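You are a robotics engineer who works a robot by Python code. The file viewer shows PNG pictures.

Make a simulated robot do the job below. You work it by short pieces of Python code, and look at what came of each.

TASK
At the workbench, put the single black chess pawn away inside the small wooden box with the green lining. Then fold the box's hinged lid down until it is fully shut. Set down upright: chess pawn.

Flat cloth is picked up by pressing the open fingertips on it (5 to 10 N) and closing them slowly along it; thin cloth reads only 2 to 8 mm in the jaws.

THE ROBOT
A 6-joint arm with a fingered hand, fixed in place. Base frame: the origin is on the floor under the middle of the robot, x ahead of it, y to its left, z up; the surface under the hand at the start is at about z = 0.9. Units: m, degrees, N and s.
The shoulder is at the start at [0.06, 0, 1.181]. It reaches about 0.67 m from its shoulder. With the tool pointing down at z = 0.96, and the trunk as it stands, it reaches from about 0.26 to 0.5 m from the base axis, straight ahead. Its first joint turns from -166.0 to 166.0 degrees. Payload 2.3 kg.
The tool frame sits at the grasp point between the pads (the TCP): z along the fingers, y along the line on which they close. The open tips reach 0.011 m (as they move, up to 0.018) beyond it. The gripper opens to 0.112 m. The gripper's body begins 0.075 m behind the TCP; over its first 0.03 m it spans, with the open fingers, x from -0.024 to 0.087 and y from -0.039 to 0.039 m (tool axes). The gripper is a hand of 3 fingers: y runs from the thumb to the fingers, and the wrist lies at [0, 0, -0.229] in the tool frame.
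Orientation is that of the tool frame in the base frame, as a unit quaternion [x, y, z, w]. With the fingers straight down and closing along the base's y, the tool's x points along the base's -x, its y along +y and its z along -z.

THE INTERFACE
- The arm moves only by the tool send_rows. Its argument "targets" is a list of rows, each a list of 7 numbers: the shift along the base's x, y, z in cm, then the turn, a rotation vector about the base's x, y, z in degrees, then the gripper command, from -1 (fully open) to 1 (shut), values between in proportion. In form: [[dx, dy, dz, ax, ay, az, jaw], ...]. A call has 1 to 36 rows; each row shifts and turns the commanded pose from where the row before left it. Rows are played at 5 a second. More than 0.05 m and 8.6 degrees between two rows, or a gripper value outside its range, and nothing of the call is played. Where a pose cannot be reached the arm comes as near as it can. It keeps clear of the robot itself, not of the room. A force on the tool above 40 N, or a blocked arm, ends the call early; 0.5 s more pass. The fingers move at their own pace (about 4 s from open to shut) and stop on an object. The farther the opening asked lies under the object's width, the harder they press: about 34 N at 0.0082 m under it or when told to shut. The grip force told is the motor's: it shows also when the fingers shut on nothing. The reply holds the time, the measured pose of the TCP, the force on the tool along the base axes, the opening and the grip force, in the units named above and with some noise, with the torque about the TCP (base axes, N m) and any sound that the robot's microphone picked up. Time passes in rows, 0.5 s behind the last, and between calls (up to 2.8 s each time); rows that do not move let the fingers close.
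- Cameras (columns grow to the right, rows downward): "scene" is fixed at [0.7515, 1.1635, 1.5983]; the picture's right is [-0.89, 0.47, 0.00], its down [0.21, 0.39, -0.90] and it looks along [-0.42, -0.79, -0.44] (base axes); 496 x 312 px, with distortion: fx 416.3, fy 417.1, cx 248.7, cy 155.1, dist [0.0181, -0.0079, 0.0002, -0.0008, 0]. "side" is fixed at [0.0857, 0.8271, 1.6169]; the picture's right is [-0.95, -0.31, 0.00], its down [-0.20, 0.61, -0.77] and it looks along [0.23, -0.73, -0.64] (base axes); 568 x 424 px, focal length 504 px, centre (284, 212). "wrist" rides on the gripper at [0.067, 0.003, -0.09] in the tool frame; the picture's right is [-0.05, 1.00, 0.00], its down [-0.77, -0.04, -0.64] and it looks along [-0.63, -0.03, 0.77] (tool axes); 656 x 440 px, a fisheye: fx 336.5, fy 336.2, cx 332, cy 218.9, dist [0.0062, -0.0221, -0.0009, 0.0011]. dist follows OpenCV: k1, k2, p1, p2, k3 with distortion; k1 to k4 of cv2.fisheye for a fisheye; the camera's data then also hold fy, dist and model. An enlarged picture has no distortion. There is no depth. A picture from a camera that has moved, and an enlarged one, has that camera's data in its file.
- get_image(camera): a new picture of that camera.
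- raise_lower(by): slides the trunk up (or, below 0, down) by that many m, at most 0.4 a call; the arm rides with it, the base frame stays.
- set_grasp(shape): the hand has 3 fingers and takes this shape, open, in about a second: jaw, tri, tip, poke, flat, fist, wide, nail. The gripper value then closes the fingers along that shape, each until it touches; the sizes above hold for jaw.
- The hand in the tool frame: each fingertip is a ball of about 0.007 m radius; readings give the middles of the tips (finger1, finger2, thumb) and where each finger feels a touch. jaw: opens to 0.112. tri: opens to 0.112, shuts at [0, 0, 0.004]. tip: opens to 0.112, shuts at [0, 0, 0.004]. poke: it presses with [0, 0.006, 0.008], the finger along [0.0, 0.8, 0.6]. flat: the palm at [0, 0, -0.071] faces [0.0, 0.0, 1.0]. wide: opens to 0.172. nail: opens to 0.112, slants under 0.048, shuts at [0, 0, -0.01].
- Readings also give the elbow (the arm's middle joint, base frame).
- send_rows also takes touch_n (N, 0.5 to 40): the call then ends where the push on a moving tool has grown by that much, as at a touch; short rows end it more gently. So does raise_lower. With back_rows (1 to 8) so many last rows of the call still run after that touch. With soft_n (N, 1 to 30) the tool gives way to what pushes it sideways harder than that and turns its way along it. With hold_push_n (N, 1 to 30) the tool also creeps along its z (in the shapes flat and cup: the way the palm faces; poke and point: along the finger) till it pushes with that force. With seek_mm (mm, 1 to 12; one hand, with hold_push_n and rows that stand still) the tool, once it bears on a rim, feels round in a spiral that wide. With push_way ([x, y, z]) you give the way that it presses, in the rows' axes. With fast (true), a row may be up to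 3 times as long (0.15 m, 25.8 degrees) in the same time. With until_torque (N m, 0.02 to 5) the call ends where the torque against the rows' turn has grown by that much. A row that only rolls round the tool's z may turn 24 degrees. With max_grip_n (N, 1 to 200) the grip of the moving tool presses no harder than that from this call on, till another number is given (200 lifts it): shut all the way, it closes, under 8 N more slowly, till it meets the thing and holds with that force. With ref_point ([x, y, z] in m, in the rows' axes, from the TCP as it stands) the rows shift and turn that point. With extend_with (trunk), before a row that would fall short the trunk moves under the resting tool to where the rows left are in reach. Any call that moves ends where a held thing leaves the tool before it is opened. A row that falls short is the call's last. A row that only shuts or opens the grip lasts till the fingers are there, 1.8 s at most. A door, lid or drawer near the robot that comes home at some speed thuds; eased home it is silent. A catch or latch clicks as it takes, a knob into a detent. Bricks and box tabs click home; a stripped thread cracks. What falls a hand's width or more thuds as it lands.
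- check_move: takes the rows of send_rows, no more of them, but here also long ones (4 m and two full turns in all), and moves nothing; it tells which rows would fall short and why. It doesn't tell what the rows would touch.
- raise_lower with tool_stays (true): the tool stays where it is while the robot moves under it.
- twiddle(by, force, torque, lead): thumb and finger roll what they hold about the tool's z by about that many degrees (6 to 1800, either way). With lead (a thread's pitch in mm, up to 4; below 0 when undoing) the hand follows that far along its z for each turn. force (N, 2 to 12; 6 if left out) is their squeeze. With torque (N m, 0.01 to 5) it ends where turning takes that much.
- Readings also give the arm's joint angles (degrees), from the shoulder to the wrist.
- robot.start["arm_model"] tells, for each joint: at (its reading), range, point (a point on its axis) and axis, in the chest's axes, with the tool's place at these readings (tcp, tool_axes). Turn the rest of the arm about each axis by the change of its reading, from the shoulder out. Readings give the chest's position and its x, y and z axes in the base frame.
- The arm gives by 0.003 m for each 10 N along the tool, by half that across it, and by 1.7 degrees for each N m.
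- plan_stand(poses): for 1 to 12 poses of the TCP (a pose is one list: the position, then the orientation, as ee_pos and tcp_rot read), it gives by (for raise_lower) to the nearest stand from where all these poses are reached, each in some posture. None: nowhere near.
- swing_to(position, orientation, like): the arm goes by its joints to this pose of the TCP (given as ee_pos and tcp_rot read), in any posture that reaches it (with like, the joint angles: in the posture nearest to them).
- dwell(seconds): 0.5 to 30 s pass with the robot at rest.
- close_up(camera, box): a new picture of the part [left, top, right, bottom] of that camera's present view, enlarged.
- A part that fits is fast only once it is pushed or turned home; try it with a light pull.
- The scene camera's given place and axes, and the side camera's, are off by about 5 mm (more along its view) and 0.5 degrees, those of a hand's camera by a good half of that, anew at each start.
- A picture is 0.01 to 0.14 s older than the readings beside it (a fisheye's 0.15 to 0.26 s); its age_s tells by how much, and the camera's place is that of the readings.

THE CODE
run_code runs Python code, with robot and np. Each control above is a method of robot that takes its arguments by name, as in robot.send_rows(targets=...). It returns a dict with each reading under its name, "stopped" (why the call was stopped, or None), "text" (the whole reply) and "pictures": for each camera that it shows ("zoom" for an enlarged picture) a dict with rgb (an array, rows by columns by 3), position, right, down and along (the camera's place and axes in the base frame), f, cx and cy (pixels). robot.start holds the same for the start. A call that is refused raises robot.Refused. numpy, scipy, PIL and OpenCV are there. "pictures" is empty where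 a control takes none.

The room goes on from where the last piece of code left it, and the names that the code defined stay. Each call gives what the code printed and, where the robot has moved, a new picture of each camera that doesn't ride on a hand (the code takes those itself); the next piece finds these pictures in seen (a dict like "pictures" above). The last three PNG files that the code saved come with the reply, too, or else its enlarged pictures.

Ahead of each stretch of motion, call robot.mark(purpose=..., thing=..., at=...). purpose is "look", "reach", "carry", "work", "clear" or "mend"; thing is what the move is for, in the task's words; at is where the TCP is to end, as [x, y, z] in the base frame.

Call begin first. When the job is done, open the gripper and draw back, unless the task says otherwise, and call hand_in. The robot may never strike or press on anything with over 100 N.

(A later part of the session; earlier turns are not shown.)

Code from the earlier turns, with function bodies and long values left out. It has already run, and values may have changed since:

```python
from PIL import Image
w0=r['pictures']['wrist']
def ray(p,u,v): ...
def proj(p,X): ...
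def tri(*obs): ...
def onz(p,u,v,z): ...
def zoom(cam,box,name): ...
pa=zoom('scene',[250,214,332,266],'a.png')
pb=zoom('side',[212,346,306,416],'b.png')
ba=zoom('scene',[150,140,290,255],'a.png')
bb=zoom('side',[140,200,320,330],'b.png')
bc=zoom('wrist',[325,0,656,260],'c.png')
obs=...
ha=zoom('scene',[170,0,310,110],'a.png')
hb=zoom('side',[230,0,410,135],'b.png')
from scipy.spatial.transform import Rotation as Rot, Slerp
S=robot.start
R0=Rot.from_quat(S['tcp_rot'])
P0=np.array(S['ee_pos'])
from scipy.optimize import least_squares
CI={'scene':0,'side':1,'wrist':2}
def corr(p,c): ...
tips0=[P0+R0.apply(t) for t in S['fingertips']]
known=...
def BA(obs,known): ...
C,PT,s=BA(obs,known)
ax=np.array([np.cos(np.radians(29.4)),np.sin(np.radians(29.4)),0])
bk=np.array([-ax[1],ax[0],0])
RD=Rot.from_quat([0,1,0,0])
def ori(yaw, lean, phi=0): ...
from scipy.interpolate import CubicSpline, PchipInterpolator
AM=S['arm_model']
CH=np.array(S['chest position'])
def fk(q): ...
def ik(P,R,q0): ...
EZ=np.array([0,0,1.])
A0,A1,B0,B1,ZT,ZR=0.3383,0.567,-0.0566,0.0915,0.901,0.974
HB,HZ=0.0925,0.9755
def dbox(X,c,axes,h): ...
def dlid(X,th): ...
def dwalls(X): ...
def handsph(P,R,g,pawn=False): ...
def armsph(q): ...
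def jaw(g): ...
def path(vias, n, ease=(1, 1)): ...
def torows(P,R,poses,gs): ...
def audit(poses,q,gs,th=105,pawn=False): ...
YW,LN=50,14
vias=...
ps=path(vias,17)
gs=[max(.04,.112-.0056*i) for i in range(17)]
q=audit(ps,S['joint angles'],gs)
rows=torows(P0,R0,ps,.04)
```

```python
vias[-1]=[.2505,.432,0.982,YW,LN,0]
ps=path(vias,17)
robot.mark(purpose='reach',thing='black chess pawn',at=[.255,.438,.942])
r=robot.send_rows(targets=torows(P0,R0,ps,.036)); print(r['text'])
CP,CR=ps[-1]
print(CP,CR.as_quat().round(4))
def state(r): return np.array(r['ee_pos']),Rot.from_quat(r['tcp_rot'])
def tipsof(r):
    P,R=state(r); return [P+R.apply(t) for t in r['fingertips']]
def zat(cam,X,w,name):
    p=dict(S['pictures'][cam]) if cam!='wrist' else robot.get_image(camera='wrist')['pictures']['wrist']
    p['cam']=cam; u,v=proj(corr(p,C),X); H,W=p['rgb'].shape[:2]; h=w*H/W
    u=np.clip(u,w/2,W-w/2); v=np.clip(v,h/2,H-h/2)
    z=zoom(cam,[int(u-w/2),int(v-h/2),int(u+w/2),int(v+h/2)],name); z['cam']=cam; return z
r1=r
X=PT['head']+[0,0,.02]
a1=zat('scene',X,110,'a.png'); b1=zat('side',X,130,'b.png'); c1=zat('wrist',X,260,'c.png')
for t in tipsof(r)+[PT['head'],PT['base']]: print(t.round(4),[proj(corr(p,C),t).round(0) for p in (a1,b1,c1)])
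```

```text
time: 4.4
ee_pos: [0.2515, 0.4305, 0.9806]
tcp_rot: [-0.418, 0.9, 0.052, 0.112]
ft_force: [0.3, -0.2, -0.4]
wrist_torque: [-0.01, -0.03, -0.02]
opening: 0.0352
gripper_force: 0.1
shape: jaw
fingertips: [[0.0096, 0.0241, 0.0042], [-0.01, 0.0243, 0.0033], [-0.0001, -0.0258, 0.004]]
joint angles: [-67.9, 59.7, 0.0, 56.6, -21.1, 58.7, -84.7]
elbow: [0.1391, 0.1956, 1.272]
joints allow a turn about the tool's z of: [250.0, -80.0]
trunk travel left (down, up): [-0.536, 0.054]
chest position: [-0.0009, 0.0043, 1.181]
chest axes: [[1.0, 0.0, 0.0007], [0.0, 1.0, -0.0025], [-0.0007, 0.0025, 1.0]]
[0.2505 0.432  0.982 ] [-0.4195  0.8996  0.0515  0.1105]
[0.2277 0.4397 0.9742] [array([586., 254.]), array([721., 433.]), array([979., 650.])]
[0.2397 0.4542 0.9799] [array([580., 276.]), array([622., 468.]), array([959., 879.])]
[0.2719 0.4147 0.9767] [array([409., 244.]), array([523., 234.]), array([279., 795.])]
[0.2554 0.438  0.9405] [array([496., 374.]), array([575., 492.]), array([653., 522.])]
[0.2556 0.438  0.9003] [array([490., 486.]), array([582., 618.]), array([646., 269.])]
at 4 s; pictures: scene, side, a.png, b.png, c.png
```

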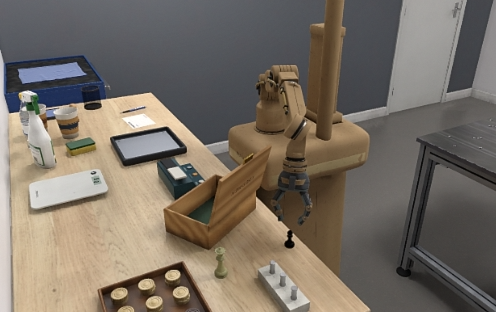

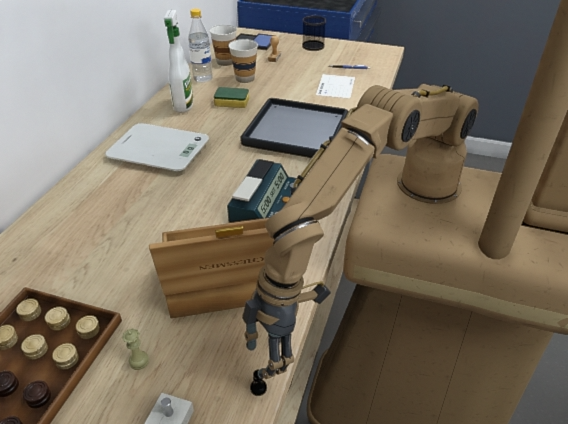

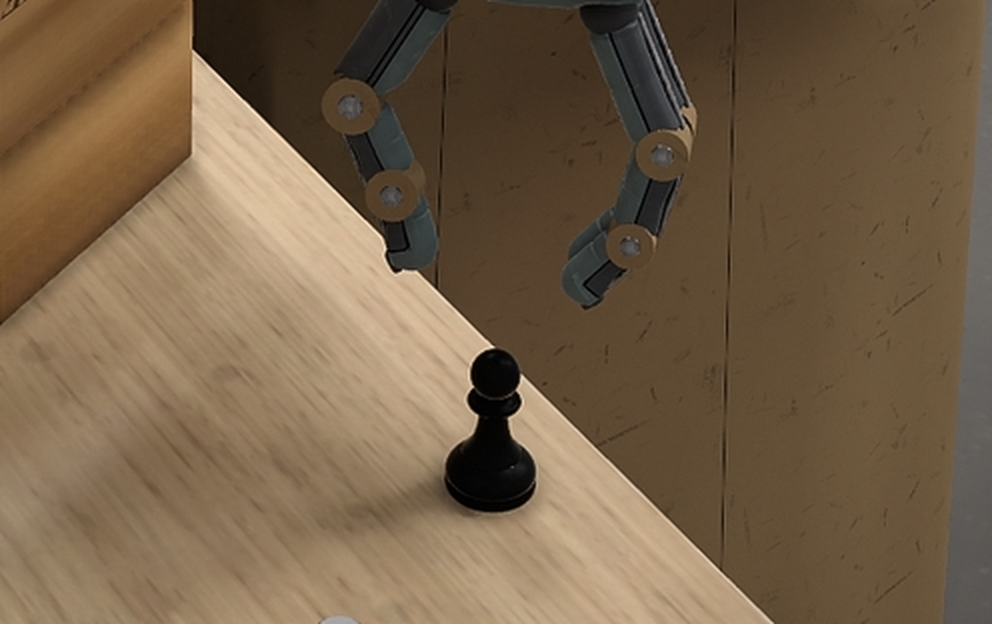

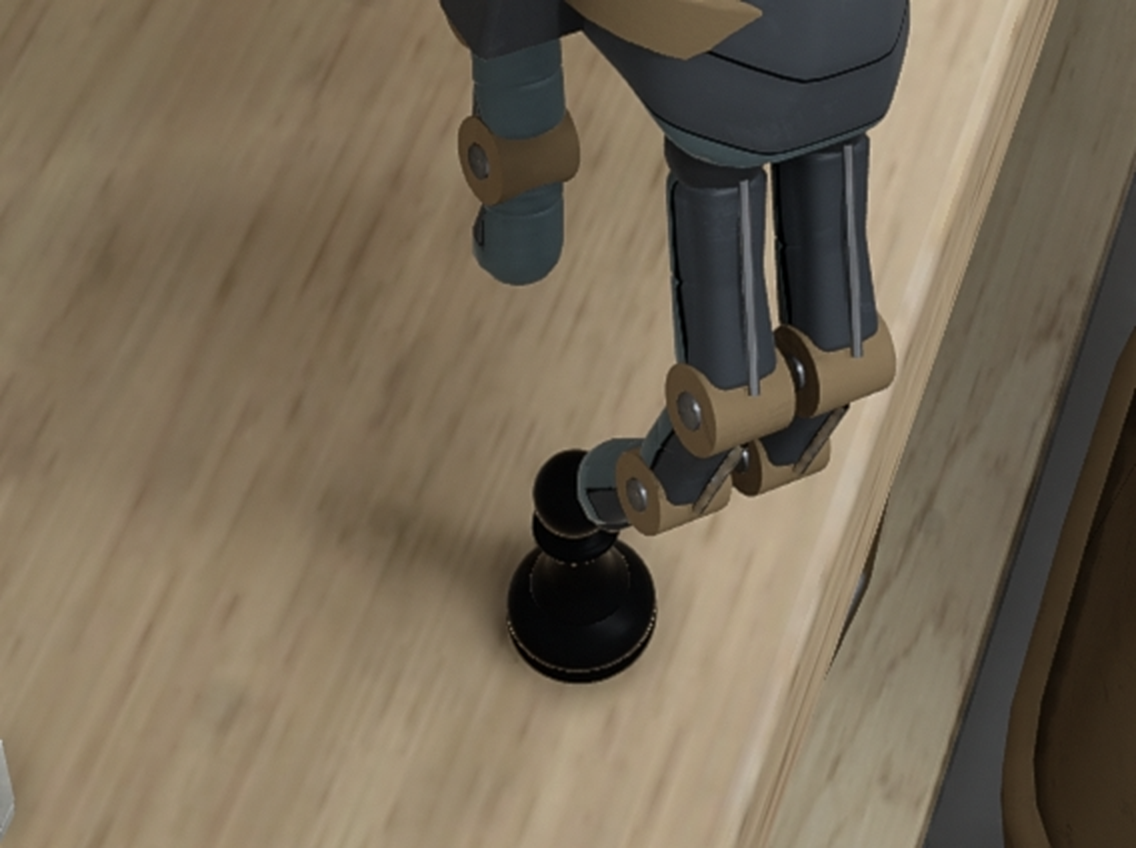

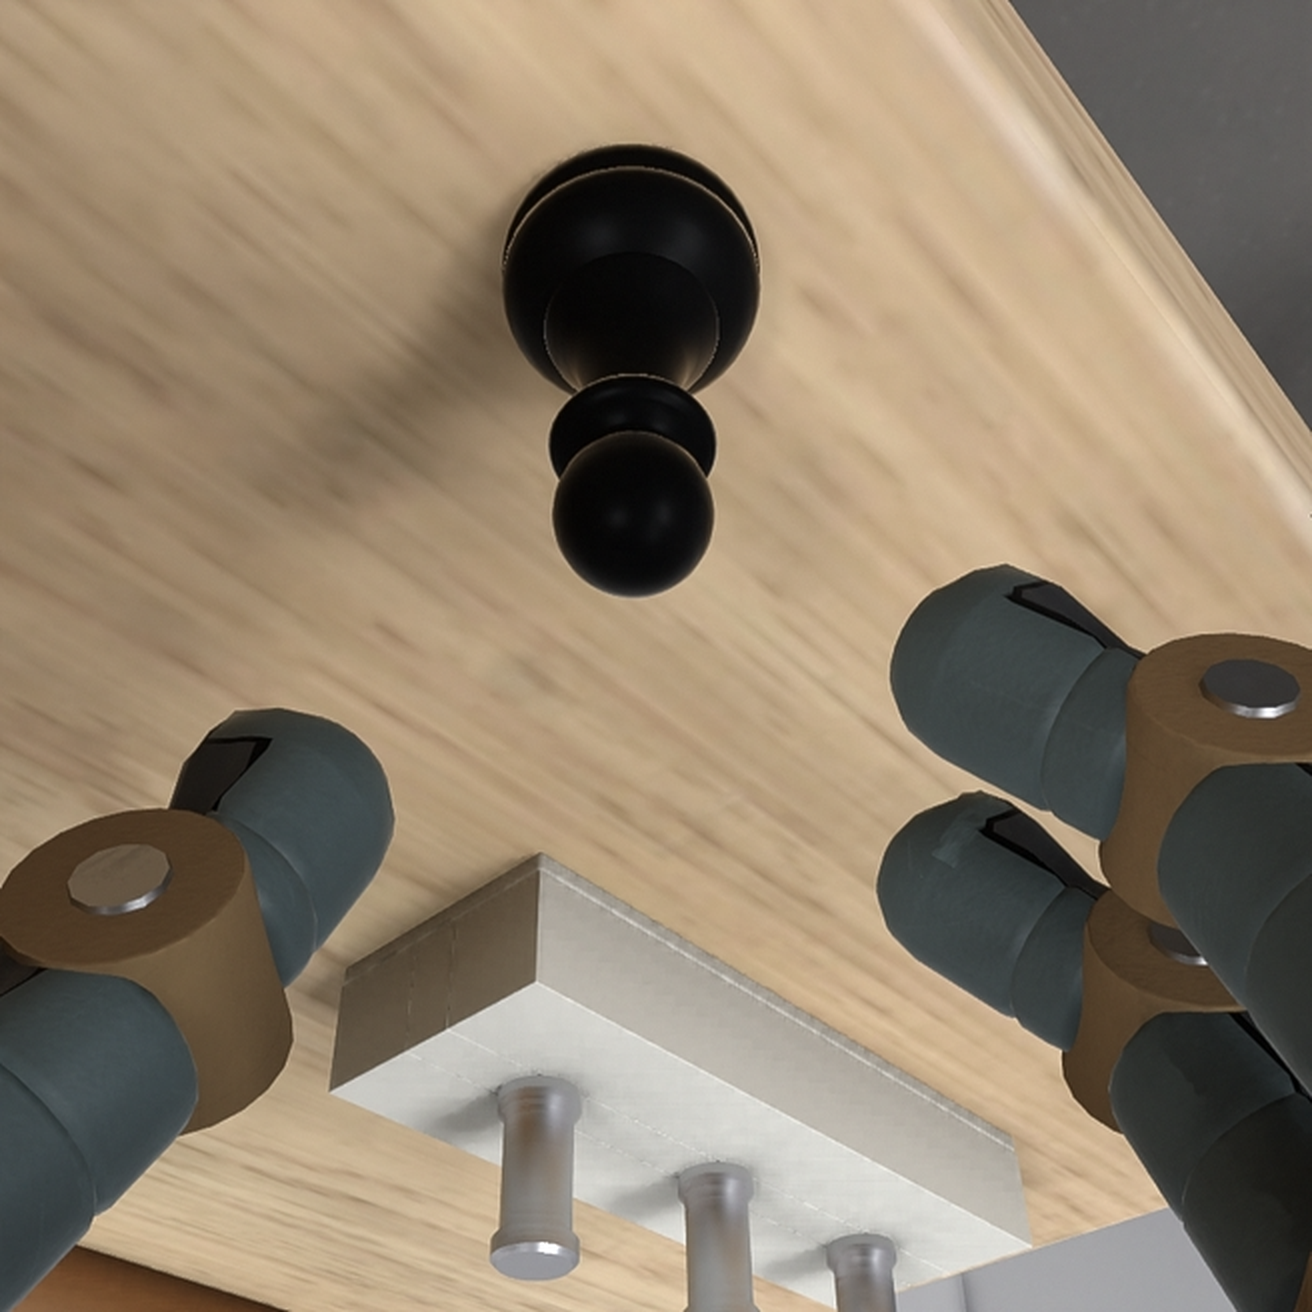

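```python
t1=tipsof(r1)
known+=[(t1[0],[(a1,591,256),(c1,998,672)]),(t1[1],[(a1,586,282),(b1,622,484),(c1,973,886)]),(t1[2],[(a1,414,247),(b1,519,241),(c1,288,815)])]
obs['head']+= [(c1,633,514)]; obs['base']+=[(c1,633,262)]
C,PT,s=BA(obs,known)
print(C.reshape(3,6).round(4),s.cost)
for k,v in PT.items(): print(k,v.round(4),round(v@ax,4),round(v@bk,4))
for X,ob in known[3:]: print(X.round(4),tri(*[(corr(p,C),u,v) for p,u,v in ob]))
P,R=state(r1); print('head in tool',R.inv().apply(PT['head']-P).round(4),'cmd-meas',(CP-P).round(4))
d=np.linalg.norm(PT['head']-corr(c1,C)['position']); print('head dia',160*((PT['head']-corr(c1,C)['position'])@c1['along'])/c1['f'])
```

```text
[[-0.0025  0.0014  0.0082 -0.0029 -0.0023  0.0034]
 [-0.0014  0.001   0.0024 -0.0048 -0.0013  0.0025]
 [ 0.0001 -0.0022  0.0049 -0.0012 -0.0007 -0.0001]] 14.151880041079695
FFt [0.5209 0.2279 0.9746] 0.5657 -0.0572
FNt [0.3225 0.1157 0.9742] 0.3378 -0.0576
BFb [0.4485 0.3567 0.903 ] 0.5658 0.0906
BNb [0.2509 0.244  0.9027] 0.3384 0.0894
LFo [0.4249 0.3989 1.1199] 0.566 0.139
LFi [0.4279 0.3921 1.1206] 0.5652 0.1315
LNo [0.2264 0.2873 1.1184] 0.3383 0.1392
LNi [0.229  0.281  1.1203] 0.3374 0.1324
LbFo [0.4434 0.3651 0.9763] 0.5655 0.1005
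LbNo [0.2454 0.2525 0.9734] 0.3377 0.0995
tabF [0.342  0.3528 1.1363] 0.4711 0.1395
tabN [0.3081 0.3332 1.135 ] 0.432 0.139
head [0.2559 0.4355 0.9404] 0.4367 0.2537
base [0.256  0.4357 0.9006] 0.437 0.2539
[0.2277 0.4397 0.9742] (array([0.2278, 0.44  , 0.9751]), [0.0003, 0.0003])
[0.2397 0.4542 0.9799] (array([0.2396, 0.4545, 0.9793]), [0.0002, 0.0002, 0.0002])
[0.2719 0.4147 0.9767] (array([0.272 , 0.415 , 0.9774]), [0.0002, 0.0003, 0.0002])
head in tool [ 0.0034 -0.0002  0.0406] cmd-meas [-0.001   0.0015  0.0014]
head dia 0.014225549966580393
at 4 s; pictures: none, as the robot has not moved
```

```python
def go(poses,gs,**kw):
    global CP,CR
    r=robot.send_rows(targets=torows(CP,CR,poses,gs),**kw); print(r['text'])
    CP,CR=poses[-1]
    if r['stopped']: CP,CR=state(r)
    return r
D=R.apply([.0036,-.0014,.0386]); print(D)
robot.mark(purpose='reach',thing='black chess pawn',at=[float(x) for x in P+D])
r2=go([(CP+D*f,CR) for f in (.2,.55,.85,1)],.028)
X=PT['head']
a2=zat('scene',X,84,'a.png'); b2=zat('side',X,100,'b.png'); c2=zat('wrist',X,220,'c.png')
P,R=state(r2); print('head in tool',R.inv().apply(PT['head']-P).round(4),'cmd-meas',(CP-P).round(4))
for t in tipsof(r2)+[PT['head'],PT['base']]: print(t.round(4),[proj(corr(p,C),t).round(0) for p in (a2,b2,c2)])
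```

```text
[ 0.00492198  0.00365739 -0.03830506]
time: 5.6
ee_pos: [0.257, 0.4337, 0.9441]
tcp_rot: [-0.418, 0.9, 0.052, 0.112]
ft_force: [0.0, 0.2, -0.6]
wrist_torque: [-0.04, 0.02, -0.01]
opening: 0.0272
gripper_force: 0.2
shape: jaw
fingertips: [[0.0107, 0.0205, 0.0045], [-0.0099, 0.021, 0.0051], [-0.0009, -0.0212, 0.0031]]
joint angles: [-67.3, 66.7, 0.0, 53.0, -20.0, 54.7, -83.7]
elbow: [0.146, 0.2051, 1.2455]
joints allow a turn about the tool's z of: [250.0, -80.0]
trunk travel left (down, up): [-0.536, 0.054]
chest position: [-0.0008, 0.0044, 1.181]
chest axes: [[1.0, 0.0, 0.0007], [0.0, 1.0, -0.0025], [-0.0007, 0.0025, 1.0]]
head in tool [0.0003 0.002  0.0038] cmd-meas [-0.0016  0.002  -0.0004]
[0.2354 0.4398 0.9371] [array([596., 314.]), array([713., 516.]), array([986., 494.])]
[0.248  0.4555 0.9416] [array([589., 353.]), array([581., 575.]), array([968., 774.])]
[0.2743 0.4213 0.9413] [array([400., 303.]), array([485., 303.]), array([259., 705.])]
[0.2559 0.4355 0.9404] [array([507., 318.]), array([576., 432.]), array([654., 667.])]
[0.256  0.4357 0.9006] [array([500., 465.]), array([585., 596.]), array([644., 230.])]
at 6 s; pictures: scene, side, a.png, b.png, c.png
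```

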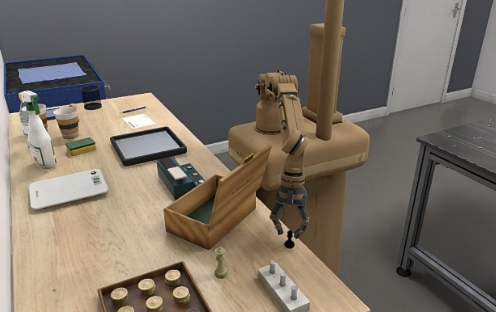

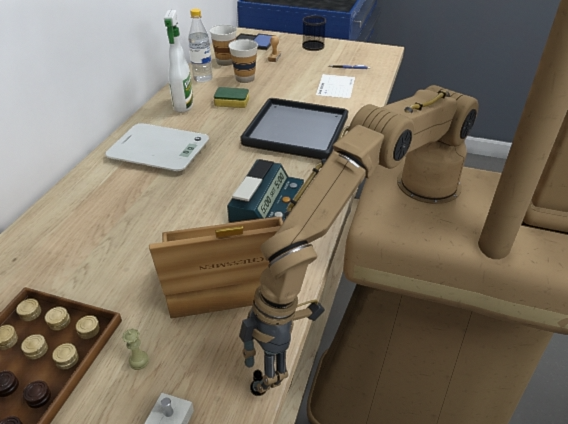

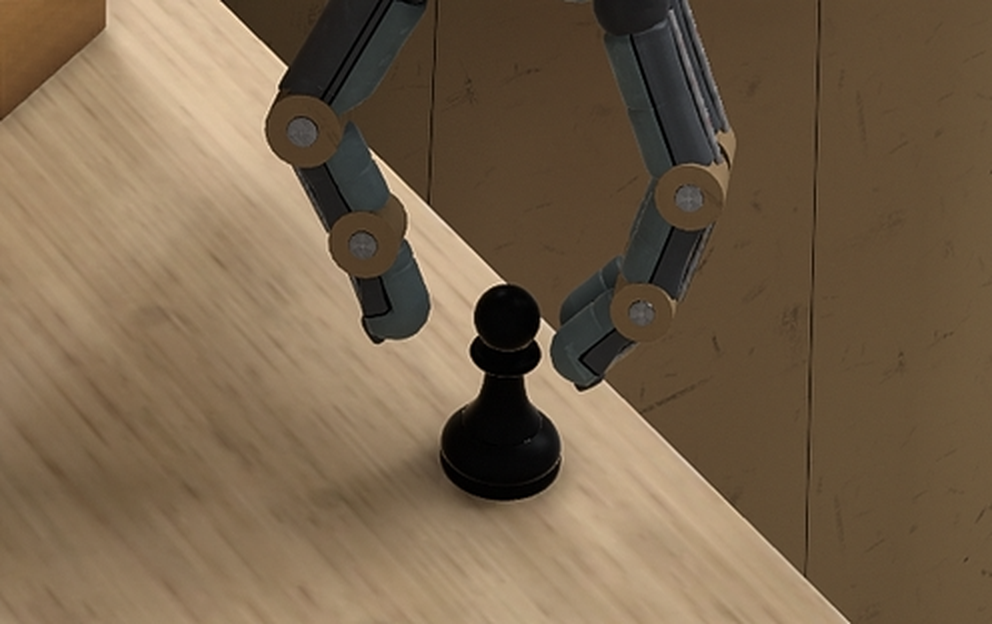

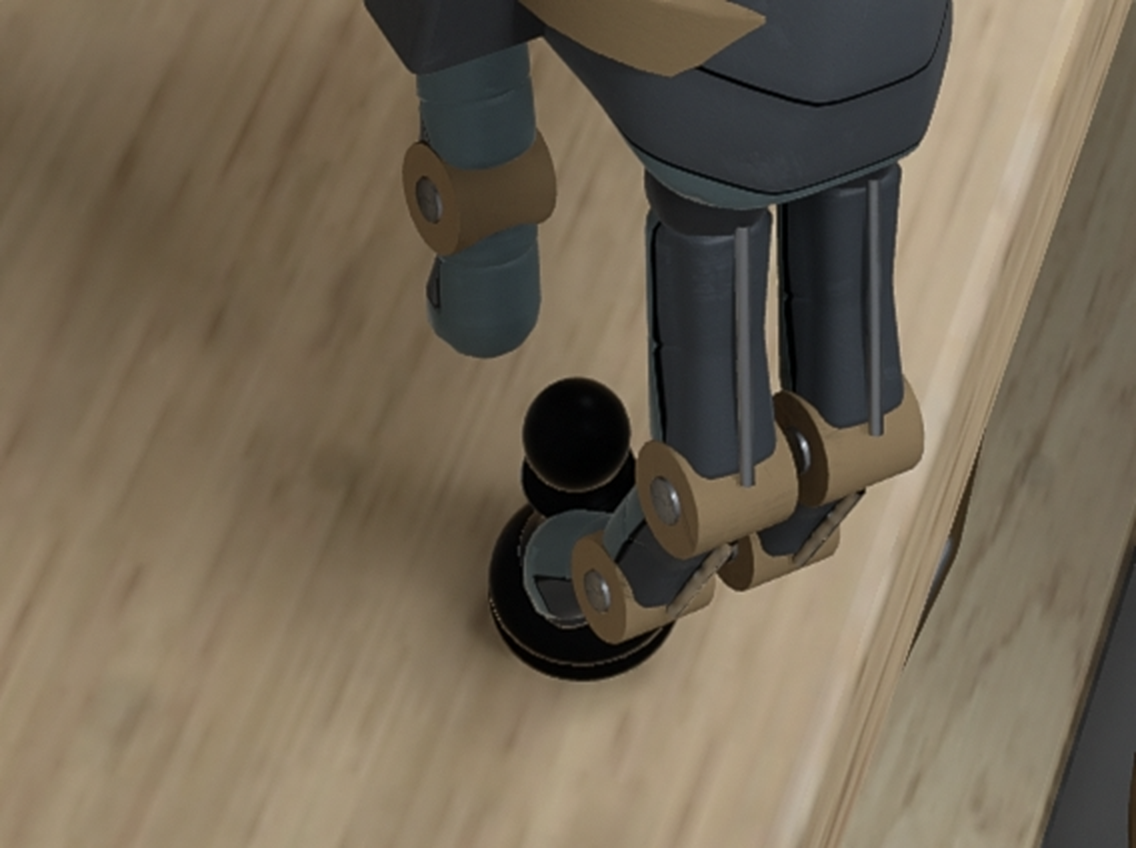

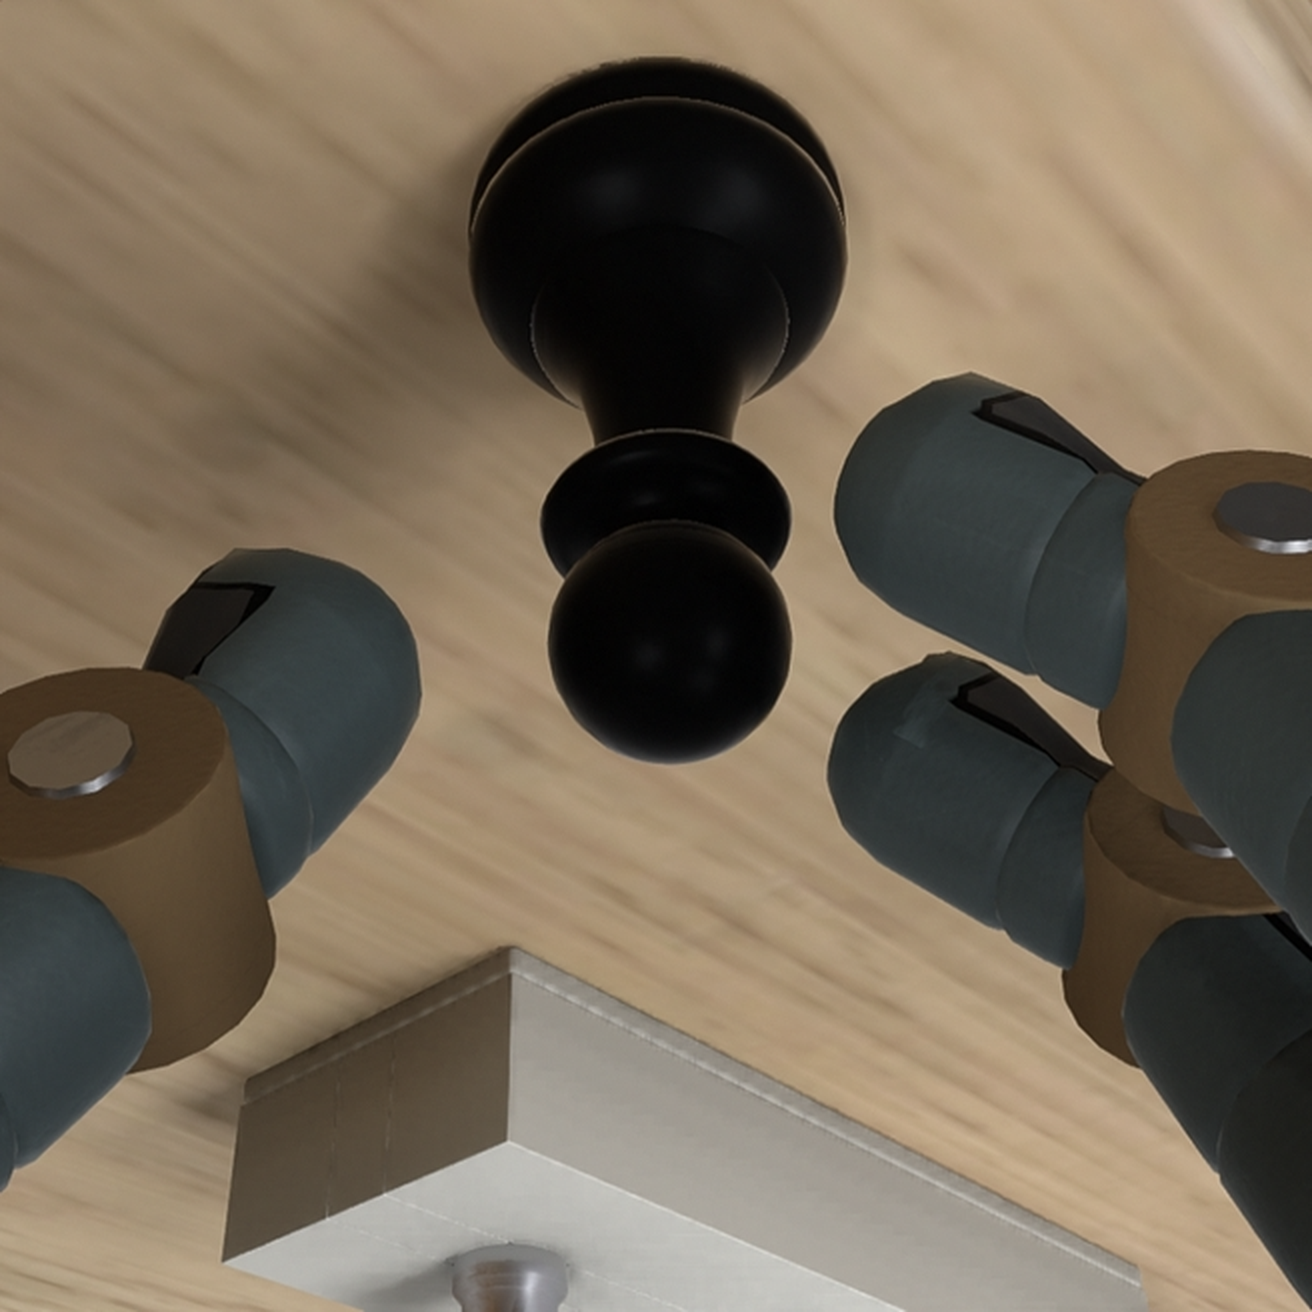

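```python
D=R.apply([0,.001,.002])
r3=go([(CP+D,CR)]*4,[.024,0,0,0],max_grip_n=6)
a3=zat('scene',X,84,'a.png'); b3=zat('side',X,100,'b.png'); c3=zat('wrist',X,220,'c.png')
```

```text
time: 7.5
ee_pos: [0.256, 0.4338, 0.9429]
tcp_rot: [-0.418, 0.9, 0.052, 0.112]
ft_force: [-0.8, 0.0, 0.4]
mean force: [-0.02, 0.01, 0.59]
wrist_torque: [0.02, 0.04, -0.01]
opening: 0.007
gripper_force: 6.1
shape: jaw
fingertips: [[0.0099, 0.0093, 0.0046], [-0.0095, 0.0095, 0.0035], [0.0002, -0.0087, 0.0028]]
touch: [[0.0053, 0.0064, 0.0064], [-0.0061, 0.0069, 0.0019], [-0.0005, -0.0046, 0.0018]]
joint angles: [-67.4, 66.9, 0.0, 52.8, -20.0, 54.6, -83.5]
elbow: [0.145, 0.2055, 1.2435]
joints allow a turn about the tool's z of: [250.0, -80.0]
trunk travel left (down, up): [-0.536, 0.054]
chest position: [-0.0009, 0.0043, 1.181]
chest axes: [[1.0, 0.0, 0.0008], [0.0, 1.0, -0.0024], [-0.0008, 0.0024, 1.0]]
at 8 s; pictures: scene, side, a.png, b.png, c.png
```

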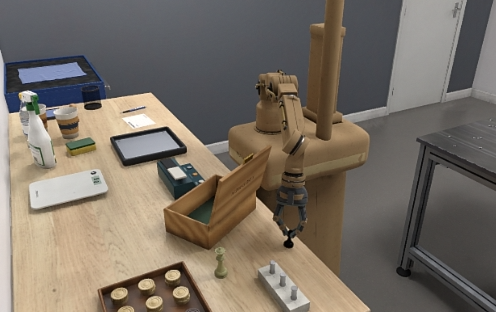

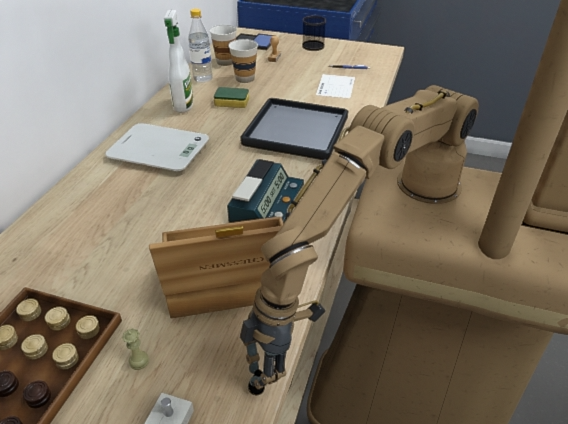

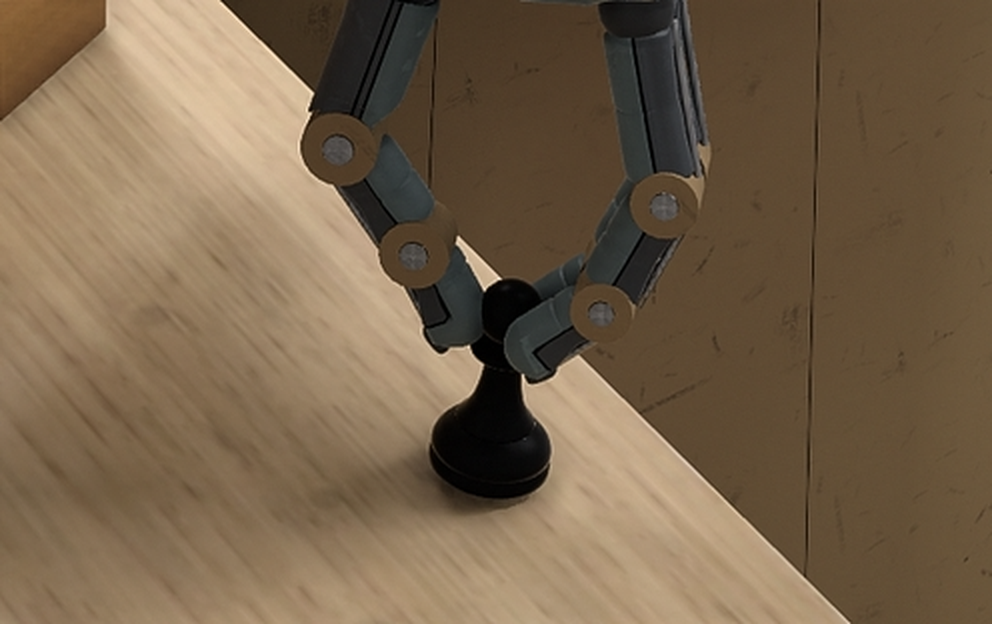

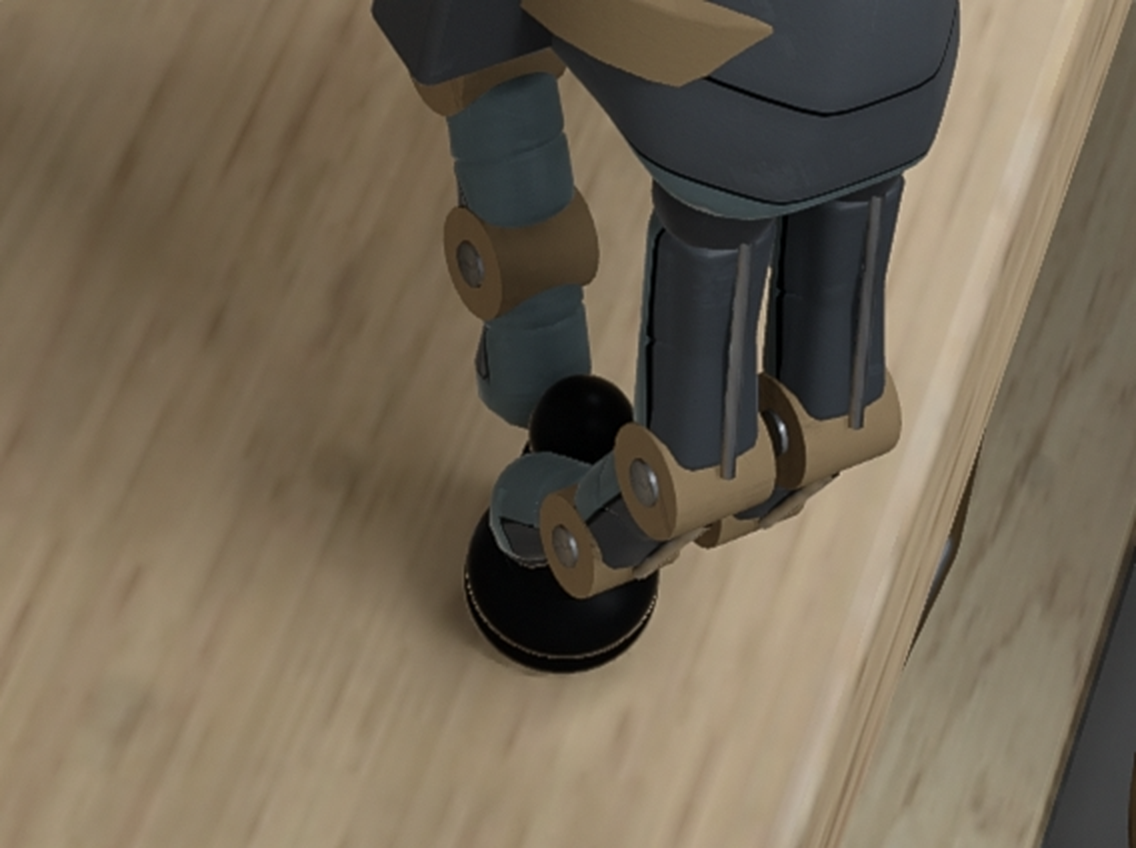

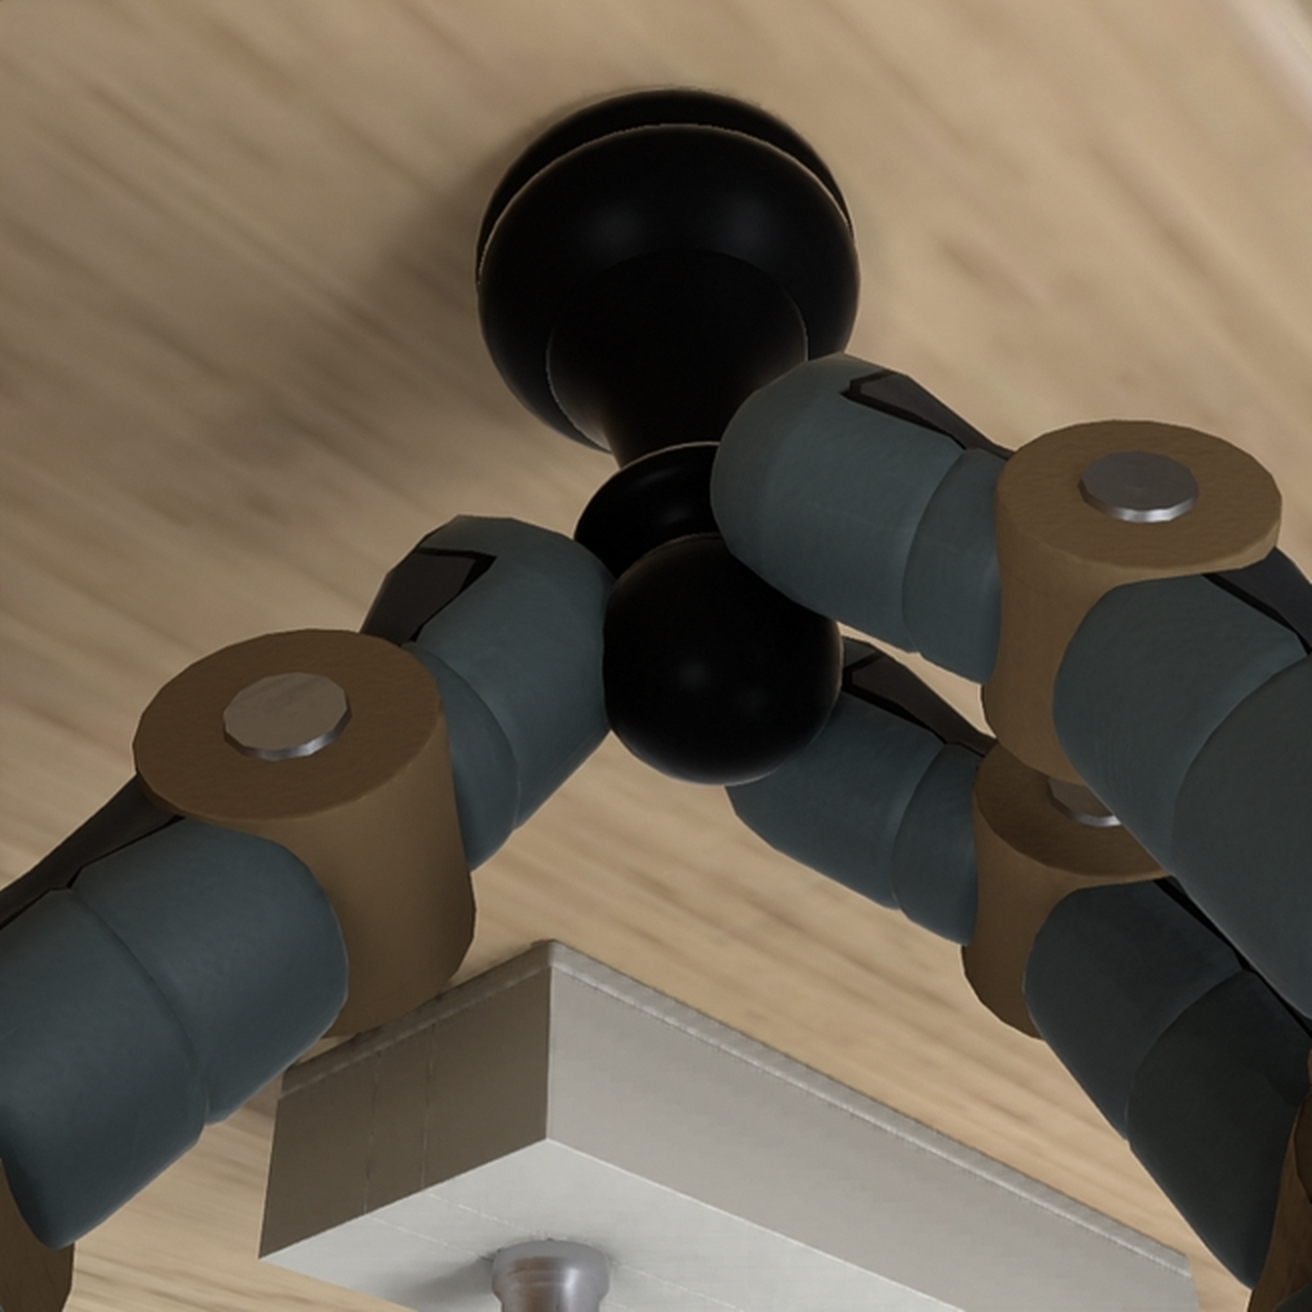

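```python
cc=lambda L:[(corr(p,C),u,v) for p,u,v in L]
h2=tri(*cc([(a2,507,317),(b2,576,433),(c2,670,642)])); bs2=tri(*cc([(a2,500,465),(b2,585,596),(c2,658,230)]))
h3=tri(*cc([(a3,511,311),(b3,583,432),(c3,721,657)])); bs3=tri(*cc([(a3,488,463),(b3,560,588),(c3,664,262)]))
print(h2,bs2,h3,bs3)
P,R=state(r3)
up=h3[0]-bs3[0]; up/=np.linalg.norm(up); upT=R.inv().apply(up); baseT=R.inv().apply(bs3[0]-P); headT=R.inv().apply(h3[0]-P)
print('up',up.round(3),'tool',upT.round(3),baseT.round(4),headT.round(4))
def level(upT,yaw):
    s=least_squares(lambda x:ori(yaw,*x).apply(upT)[:2],[0,0]); return s.x
ln,ph=level(upT,29.4); print(ln,ph)
A0,A1,B0,B1,ZT,ZR=0.338,0.566,-0.0574,0.090,0.9005,0.9745; HB,HZ=0.0915,0.976
for a,b in((.452,.016),(.46,.01),(.47,.005)):
    Xp=ax*a+bk*b; print(Xp.round(3),proj(corr(ba,C),Xp+EZ*.91).round(),proj(corr(ba,C),Xp+EZ*.955).round())
G=ax*.46+bk*.01
vias=[list(CP)+[YW,LN,0],[.250,.430,1.0,YW,LN,0],[.235,.397,1.12,48,14,0],[.232,.335,1.185,44,13,ph*.2],[.262,.262,1.195,38,11,ph*.5],[.335,.228,1.135,32,ln,ph],[.384,.231,1.05,29.4,ln,ph],[G[0]-.002,G[1],.985,29.4,ln,ph]]
ps=path(vias,25)
q=audit(ps,r3['joint angles'],.007,pawn=True)
rows=torows(CP,CR,ps,0)
print(np.round([[np.linalg.norm(r[:3]),np.linalg.norm(r[3:6])] for r in rows],1).T)
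print(robot.check_move(targets=rows)['text'])
```

```text
(array([0.2553, 0.4352, 0.9398]), [0.0005, 0.0008, 0.0009]) (array([0.2558, 0.4361, 0.9008]), [0.0004, 0.0003, 0.0006]) (array([0.254 , 0.436 , 0.9415]), [0.0011, 0.0008, 0.0017]) (array([0.2587, 0.4369, 0.9027]), [0.0011, 0.0006, 0.0016])
up [-0.12  -0.023  0.992] tool [-0.151  0.077 -0.986] [ 0.0059 -0.0001  0.04  ] [-0.      0.0029  0.0015]
8.710244394862917 4.41471553179458
[0.386 0.236 0.   ] [457. 417.] [453. 344.]
[0.396 0.235 0.   ] [438. 421.] [434. 348.]
[0.407 0.235 0.   ] [419. 427.] [415. 354.]
[0.255 0.436 0.947] reach 0.425 err 0.0 [-68.  68.   0.  49. -21.  58. -84.] lid 0.057 arm 0.055 wall 0.117
[0.253 0.434 0.964] reach 0.423 err 0.0 [-68.  65.   0.  51. -22.  59. -85.] lid 0.062 arm 0.067 wall 0.122
[0.251 0.431 0.992] reach 0.420 err 0.0 [-68.  60.   0.  54. -22.  63. -86.] lid 0.063 arm 0.086 wall 0.133
[0.248 0.427 1.019] reach 0.418 err 0.0 [-68.  56.   0.  55. -23.  66. -87.] lid 0.060 arm 0.106 wall 0.143
[0.245 0.422 1.047] reach 0.418 err 0.0 [-68.  51.   0.  55. -25.  71. -89.] lid 0.053 arm 0.127 wall 0.146
[0.241 0.416 1.074] reach 0.417 err 0.0 [-69.  47.   0.  56. -26.  75. -90.] lid 0.056 arm 0.149 wall 0.150
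[0.238 0.406 1.1  ] reach 0.416 err 0.0 [-69.  43.   0.  57. -28.  80. -91.] lid 0.061 arm 0.171 wall 0.157
[0.234 0.394 1.125] reach 0.414 err 0.0 [-69.  38.   0.  58. -29.  84. -92.] lid 0.062 arm 0.192 wall 0.164
[0.231 0.378 1.149] reach 0.410 err 0.0 [-68.  33.   0.  61. -31.  87. -93.] lid 0.062 arm 0.212 wall 0.172
[0.23  0.358 1.169] reach 0.406 err 0.0 [-67.  28.   0.  64. -31.  90. -94.] lid 0.047 arm 0.230 wall 0.178
[0.232 0.335 1.185] reach 0.398 err 0.0 [-65.  23.   0.  68. -31.  92. -96.] lid 0.034 arm 0.243 wall 0.180
[0.238 0.308 1.195] reach 0.389 err 0.0 [-62.  17.   0.  73. -31.  92. -97.] lid 0.026 arm 0.253 wall 0.179
[0.249 0.281 1.198] reach 0.380 err 0.0 [ -57.   13.    0.   78.  -29.   92. -100.] lid 0.026 arm 0.257 wall 0.175
[0.265 0.259 1.194] reach 0.372 err 0.0 [ -52.   11.    0.   82.  -27.   90. -102.] lid 0.035 arm 0.256 wall 0.168
[0.284 0.243 1.182] reach 0.368 err 0.0 [ -47.   12.    0.   84.  -25.   88. -105.] lid 0.047 arm 0.250 wall 0.157
[0.305 0.234 1.165] reach 0.367 err 0.0 [ -42.   15.    0.   84.  -22.   84. -107.] lid 0.060 arm 0.240 wall 0.142
[0.326 0.229 1.144] reach 0.368 err 0.0 [ -38.   19.    0.   84.  -19.   80. -108.] lid 0.069 arm 0.224 wall 0.126
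[0.346 0.227 1.122] reach 0.369 err 0.0 [ -36.   23.    0.   83.  -17.   76. -108.] lid 0.074 arm 0.207 wall 0.109
[0.362 0.228 1.099] reach 0.372 err 0.0 [ -35.   28.    0.   82.  -16.   72. -107.] lid 0.075 arm 0.189 wall 0.092
[0.375 0.229 1.074] reach 0.374 err 0.0 [ -34.   33.    0.   81.  -14.   67. -106.] lid 0.074 arm 0.170 wall 0.076
[0.384 0.231 1.048] reach 0.375 err 0.0 [ -33.   37.    0.   80.  -12.   63. -105.] lid 0.070 arm 0.153 wall 0.057
[0.39  0.233 1.021] reach 0.374 err 0.0 [ -33.   41.    0.   81.  -10.   57. -104.] lid 0.064 arm 0.135 wall 0.046
[0.392 0.234 1.001] reach 0.374 err 0.0 [ -33.   44.    0.   81.   -9.   54. -104.] lid 0.059 arm 0.124 wall 0.044
[0.393 0.234 0.989] reach 0.374 err 0.0 [ -33.   46.    0.   81.   -8.   51. -103.] lid 0.056 arm 0.118 wall 0.040
[0.394 0.235 0.985] reach 0.374 err 0.0 [ -33.   47.    0.   81.   -8.   51. -103.] lid 0.055 arm 0.116 wall 0.038
[[0.6 1.7 2.8 2.8 2.8 2.8 2.8 2.8 2.9 2.8 2.8 2.9 2.9 2.8 2.7 2.9 3.  3.
  2.9 2.8 2.8 2.8 2.  1.2 0.4]
 [0.  0.  0.  0.1 0.3 0.5 0.6 0.7 1.  1.4 1.6 2.1 2.4 2.2 2.2 2.1 1.6 1.1
  1.  0.7 0.3 0.  0.  0.  0. ]]
every row is in reach
fingertips at the last pose, as now bent (base frame): [[0.382, 0.236, 0.981], [0.399, 0.245, 0.984], [0.399, 0.225, 0.982]]
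at 8 s; pictures: scene, side
```

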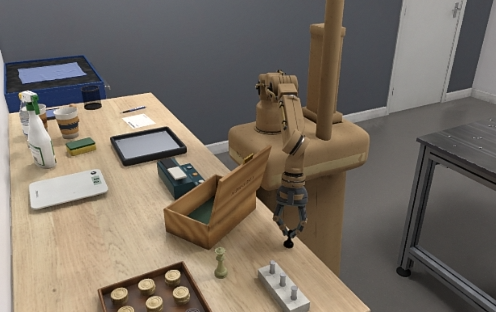

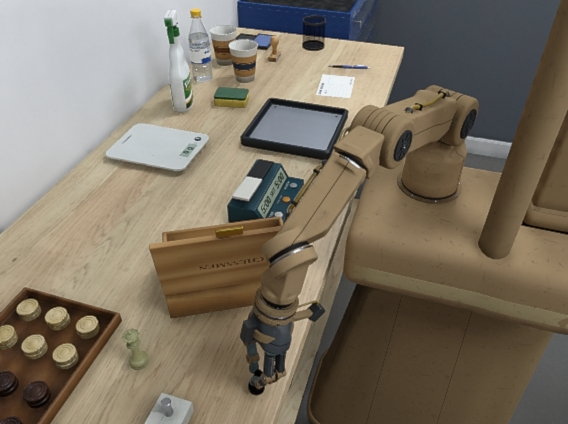

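```python
G=ax*.468+bk*.007
ln,ph=9.0,4.0
vias=[list(CP)+[YW,LN,0],[.251,.431,1.0,YW,LN,0],[.235,.397,1.122,48,14,0],[.232,.335,1.188,44,13,ph*.2],[.262,.262,1.198,38,11,ph*.5],[.340,.228,1.137,32,ln,ph],[.392,.232,1.05,29.4,ln,ph],[G[0]-.001,G[1],.98,29.4,ln,ph]]
ps=path(vias,24)
robot.mark(purpose='carry',thing='black chess pawn',at=[float(G[0]),float(G[1]),.95])
r4=go(ps,0)
P,R=state(r4); X=P+R.apply(headT)
a4=zat('scene',X-[0,0,.01],84,'a.png'); c4=zat('wrist',X,220,'c.png')
w4=robot.get_image(camera='wrist')['pictures']['wrist']; w4['cam']='wrist'; Image.fromarray(w4['rgb']).resize((1312,880),Image.LANCZOS).save('b.png')
for t in (headT,baseT): print([proj(corr(p,C),P+R.apply(t)).round(0) for p in (a4,c4)])
print([(c['f'],c['cx'],c['cy']) for c in (c3,c4)])
```

```text
time: 12.7
ee_pos: [0.4034, 0.2313, 0.9781]
tcp_rot: [-0.252, 0.964, 0.053, 0.067]
ft_force: [0.1, -0.7, -0.2]
wrist_torque: [0.03, 0.01, -0.03]
opening: 0.0067
gripper_force: 6.2
shape: jaw
fingertips: [[0.0099, 0.0093, 0.0046], [-0.0095, 0.0095, 0.0035], [0.0002, -0.0087, 0.0028]]
touch: [[0.0066, 0.0071, 0.0058], [-0.0062, 0.0067, 0.0026], [0.0001, -0.0044, 0.0022]]
joint angles: [-31.8, 48.5, 0.0, 79.2, -8.0, 50.2, -104.1]
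elbow: [0.2241, 0.1012, 1.3074]
joints allow a turn about the tool's z of: [270.0, -70.0]
trunk travel left (down, up): [-0.536, 0.054]
chest position: [0.0007, 0.0011, 1.1809]
chest axes: [[1.0, 0.0, 0.0003], [0.0, 1.0, -0.0019], [-0.0003, 0.0019, 1.0]]
[array([497., 283.]), array([657., 667.])]
[array([504., 422.]), array([606., 278.])]
[(1893.4, 675.1, 720.1), (1887.2, 624.3, 756.9)]
at 13 s; pictures: scene, side, a.png, c.png, b.png
```

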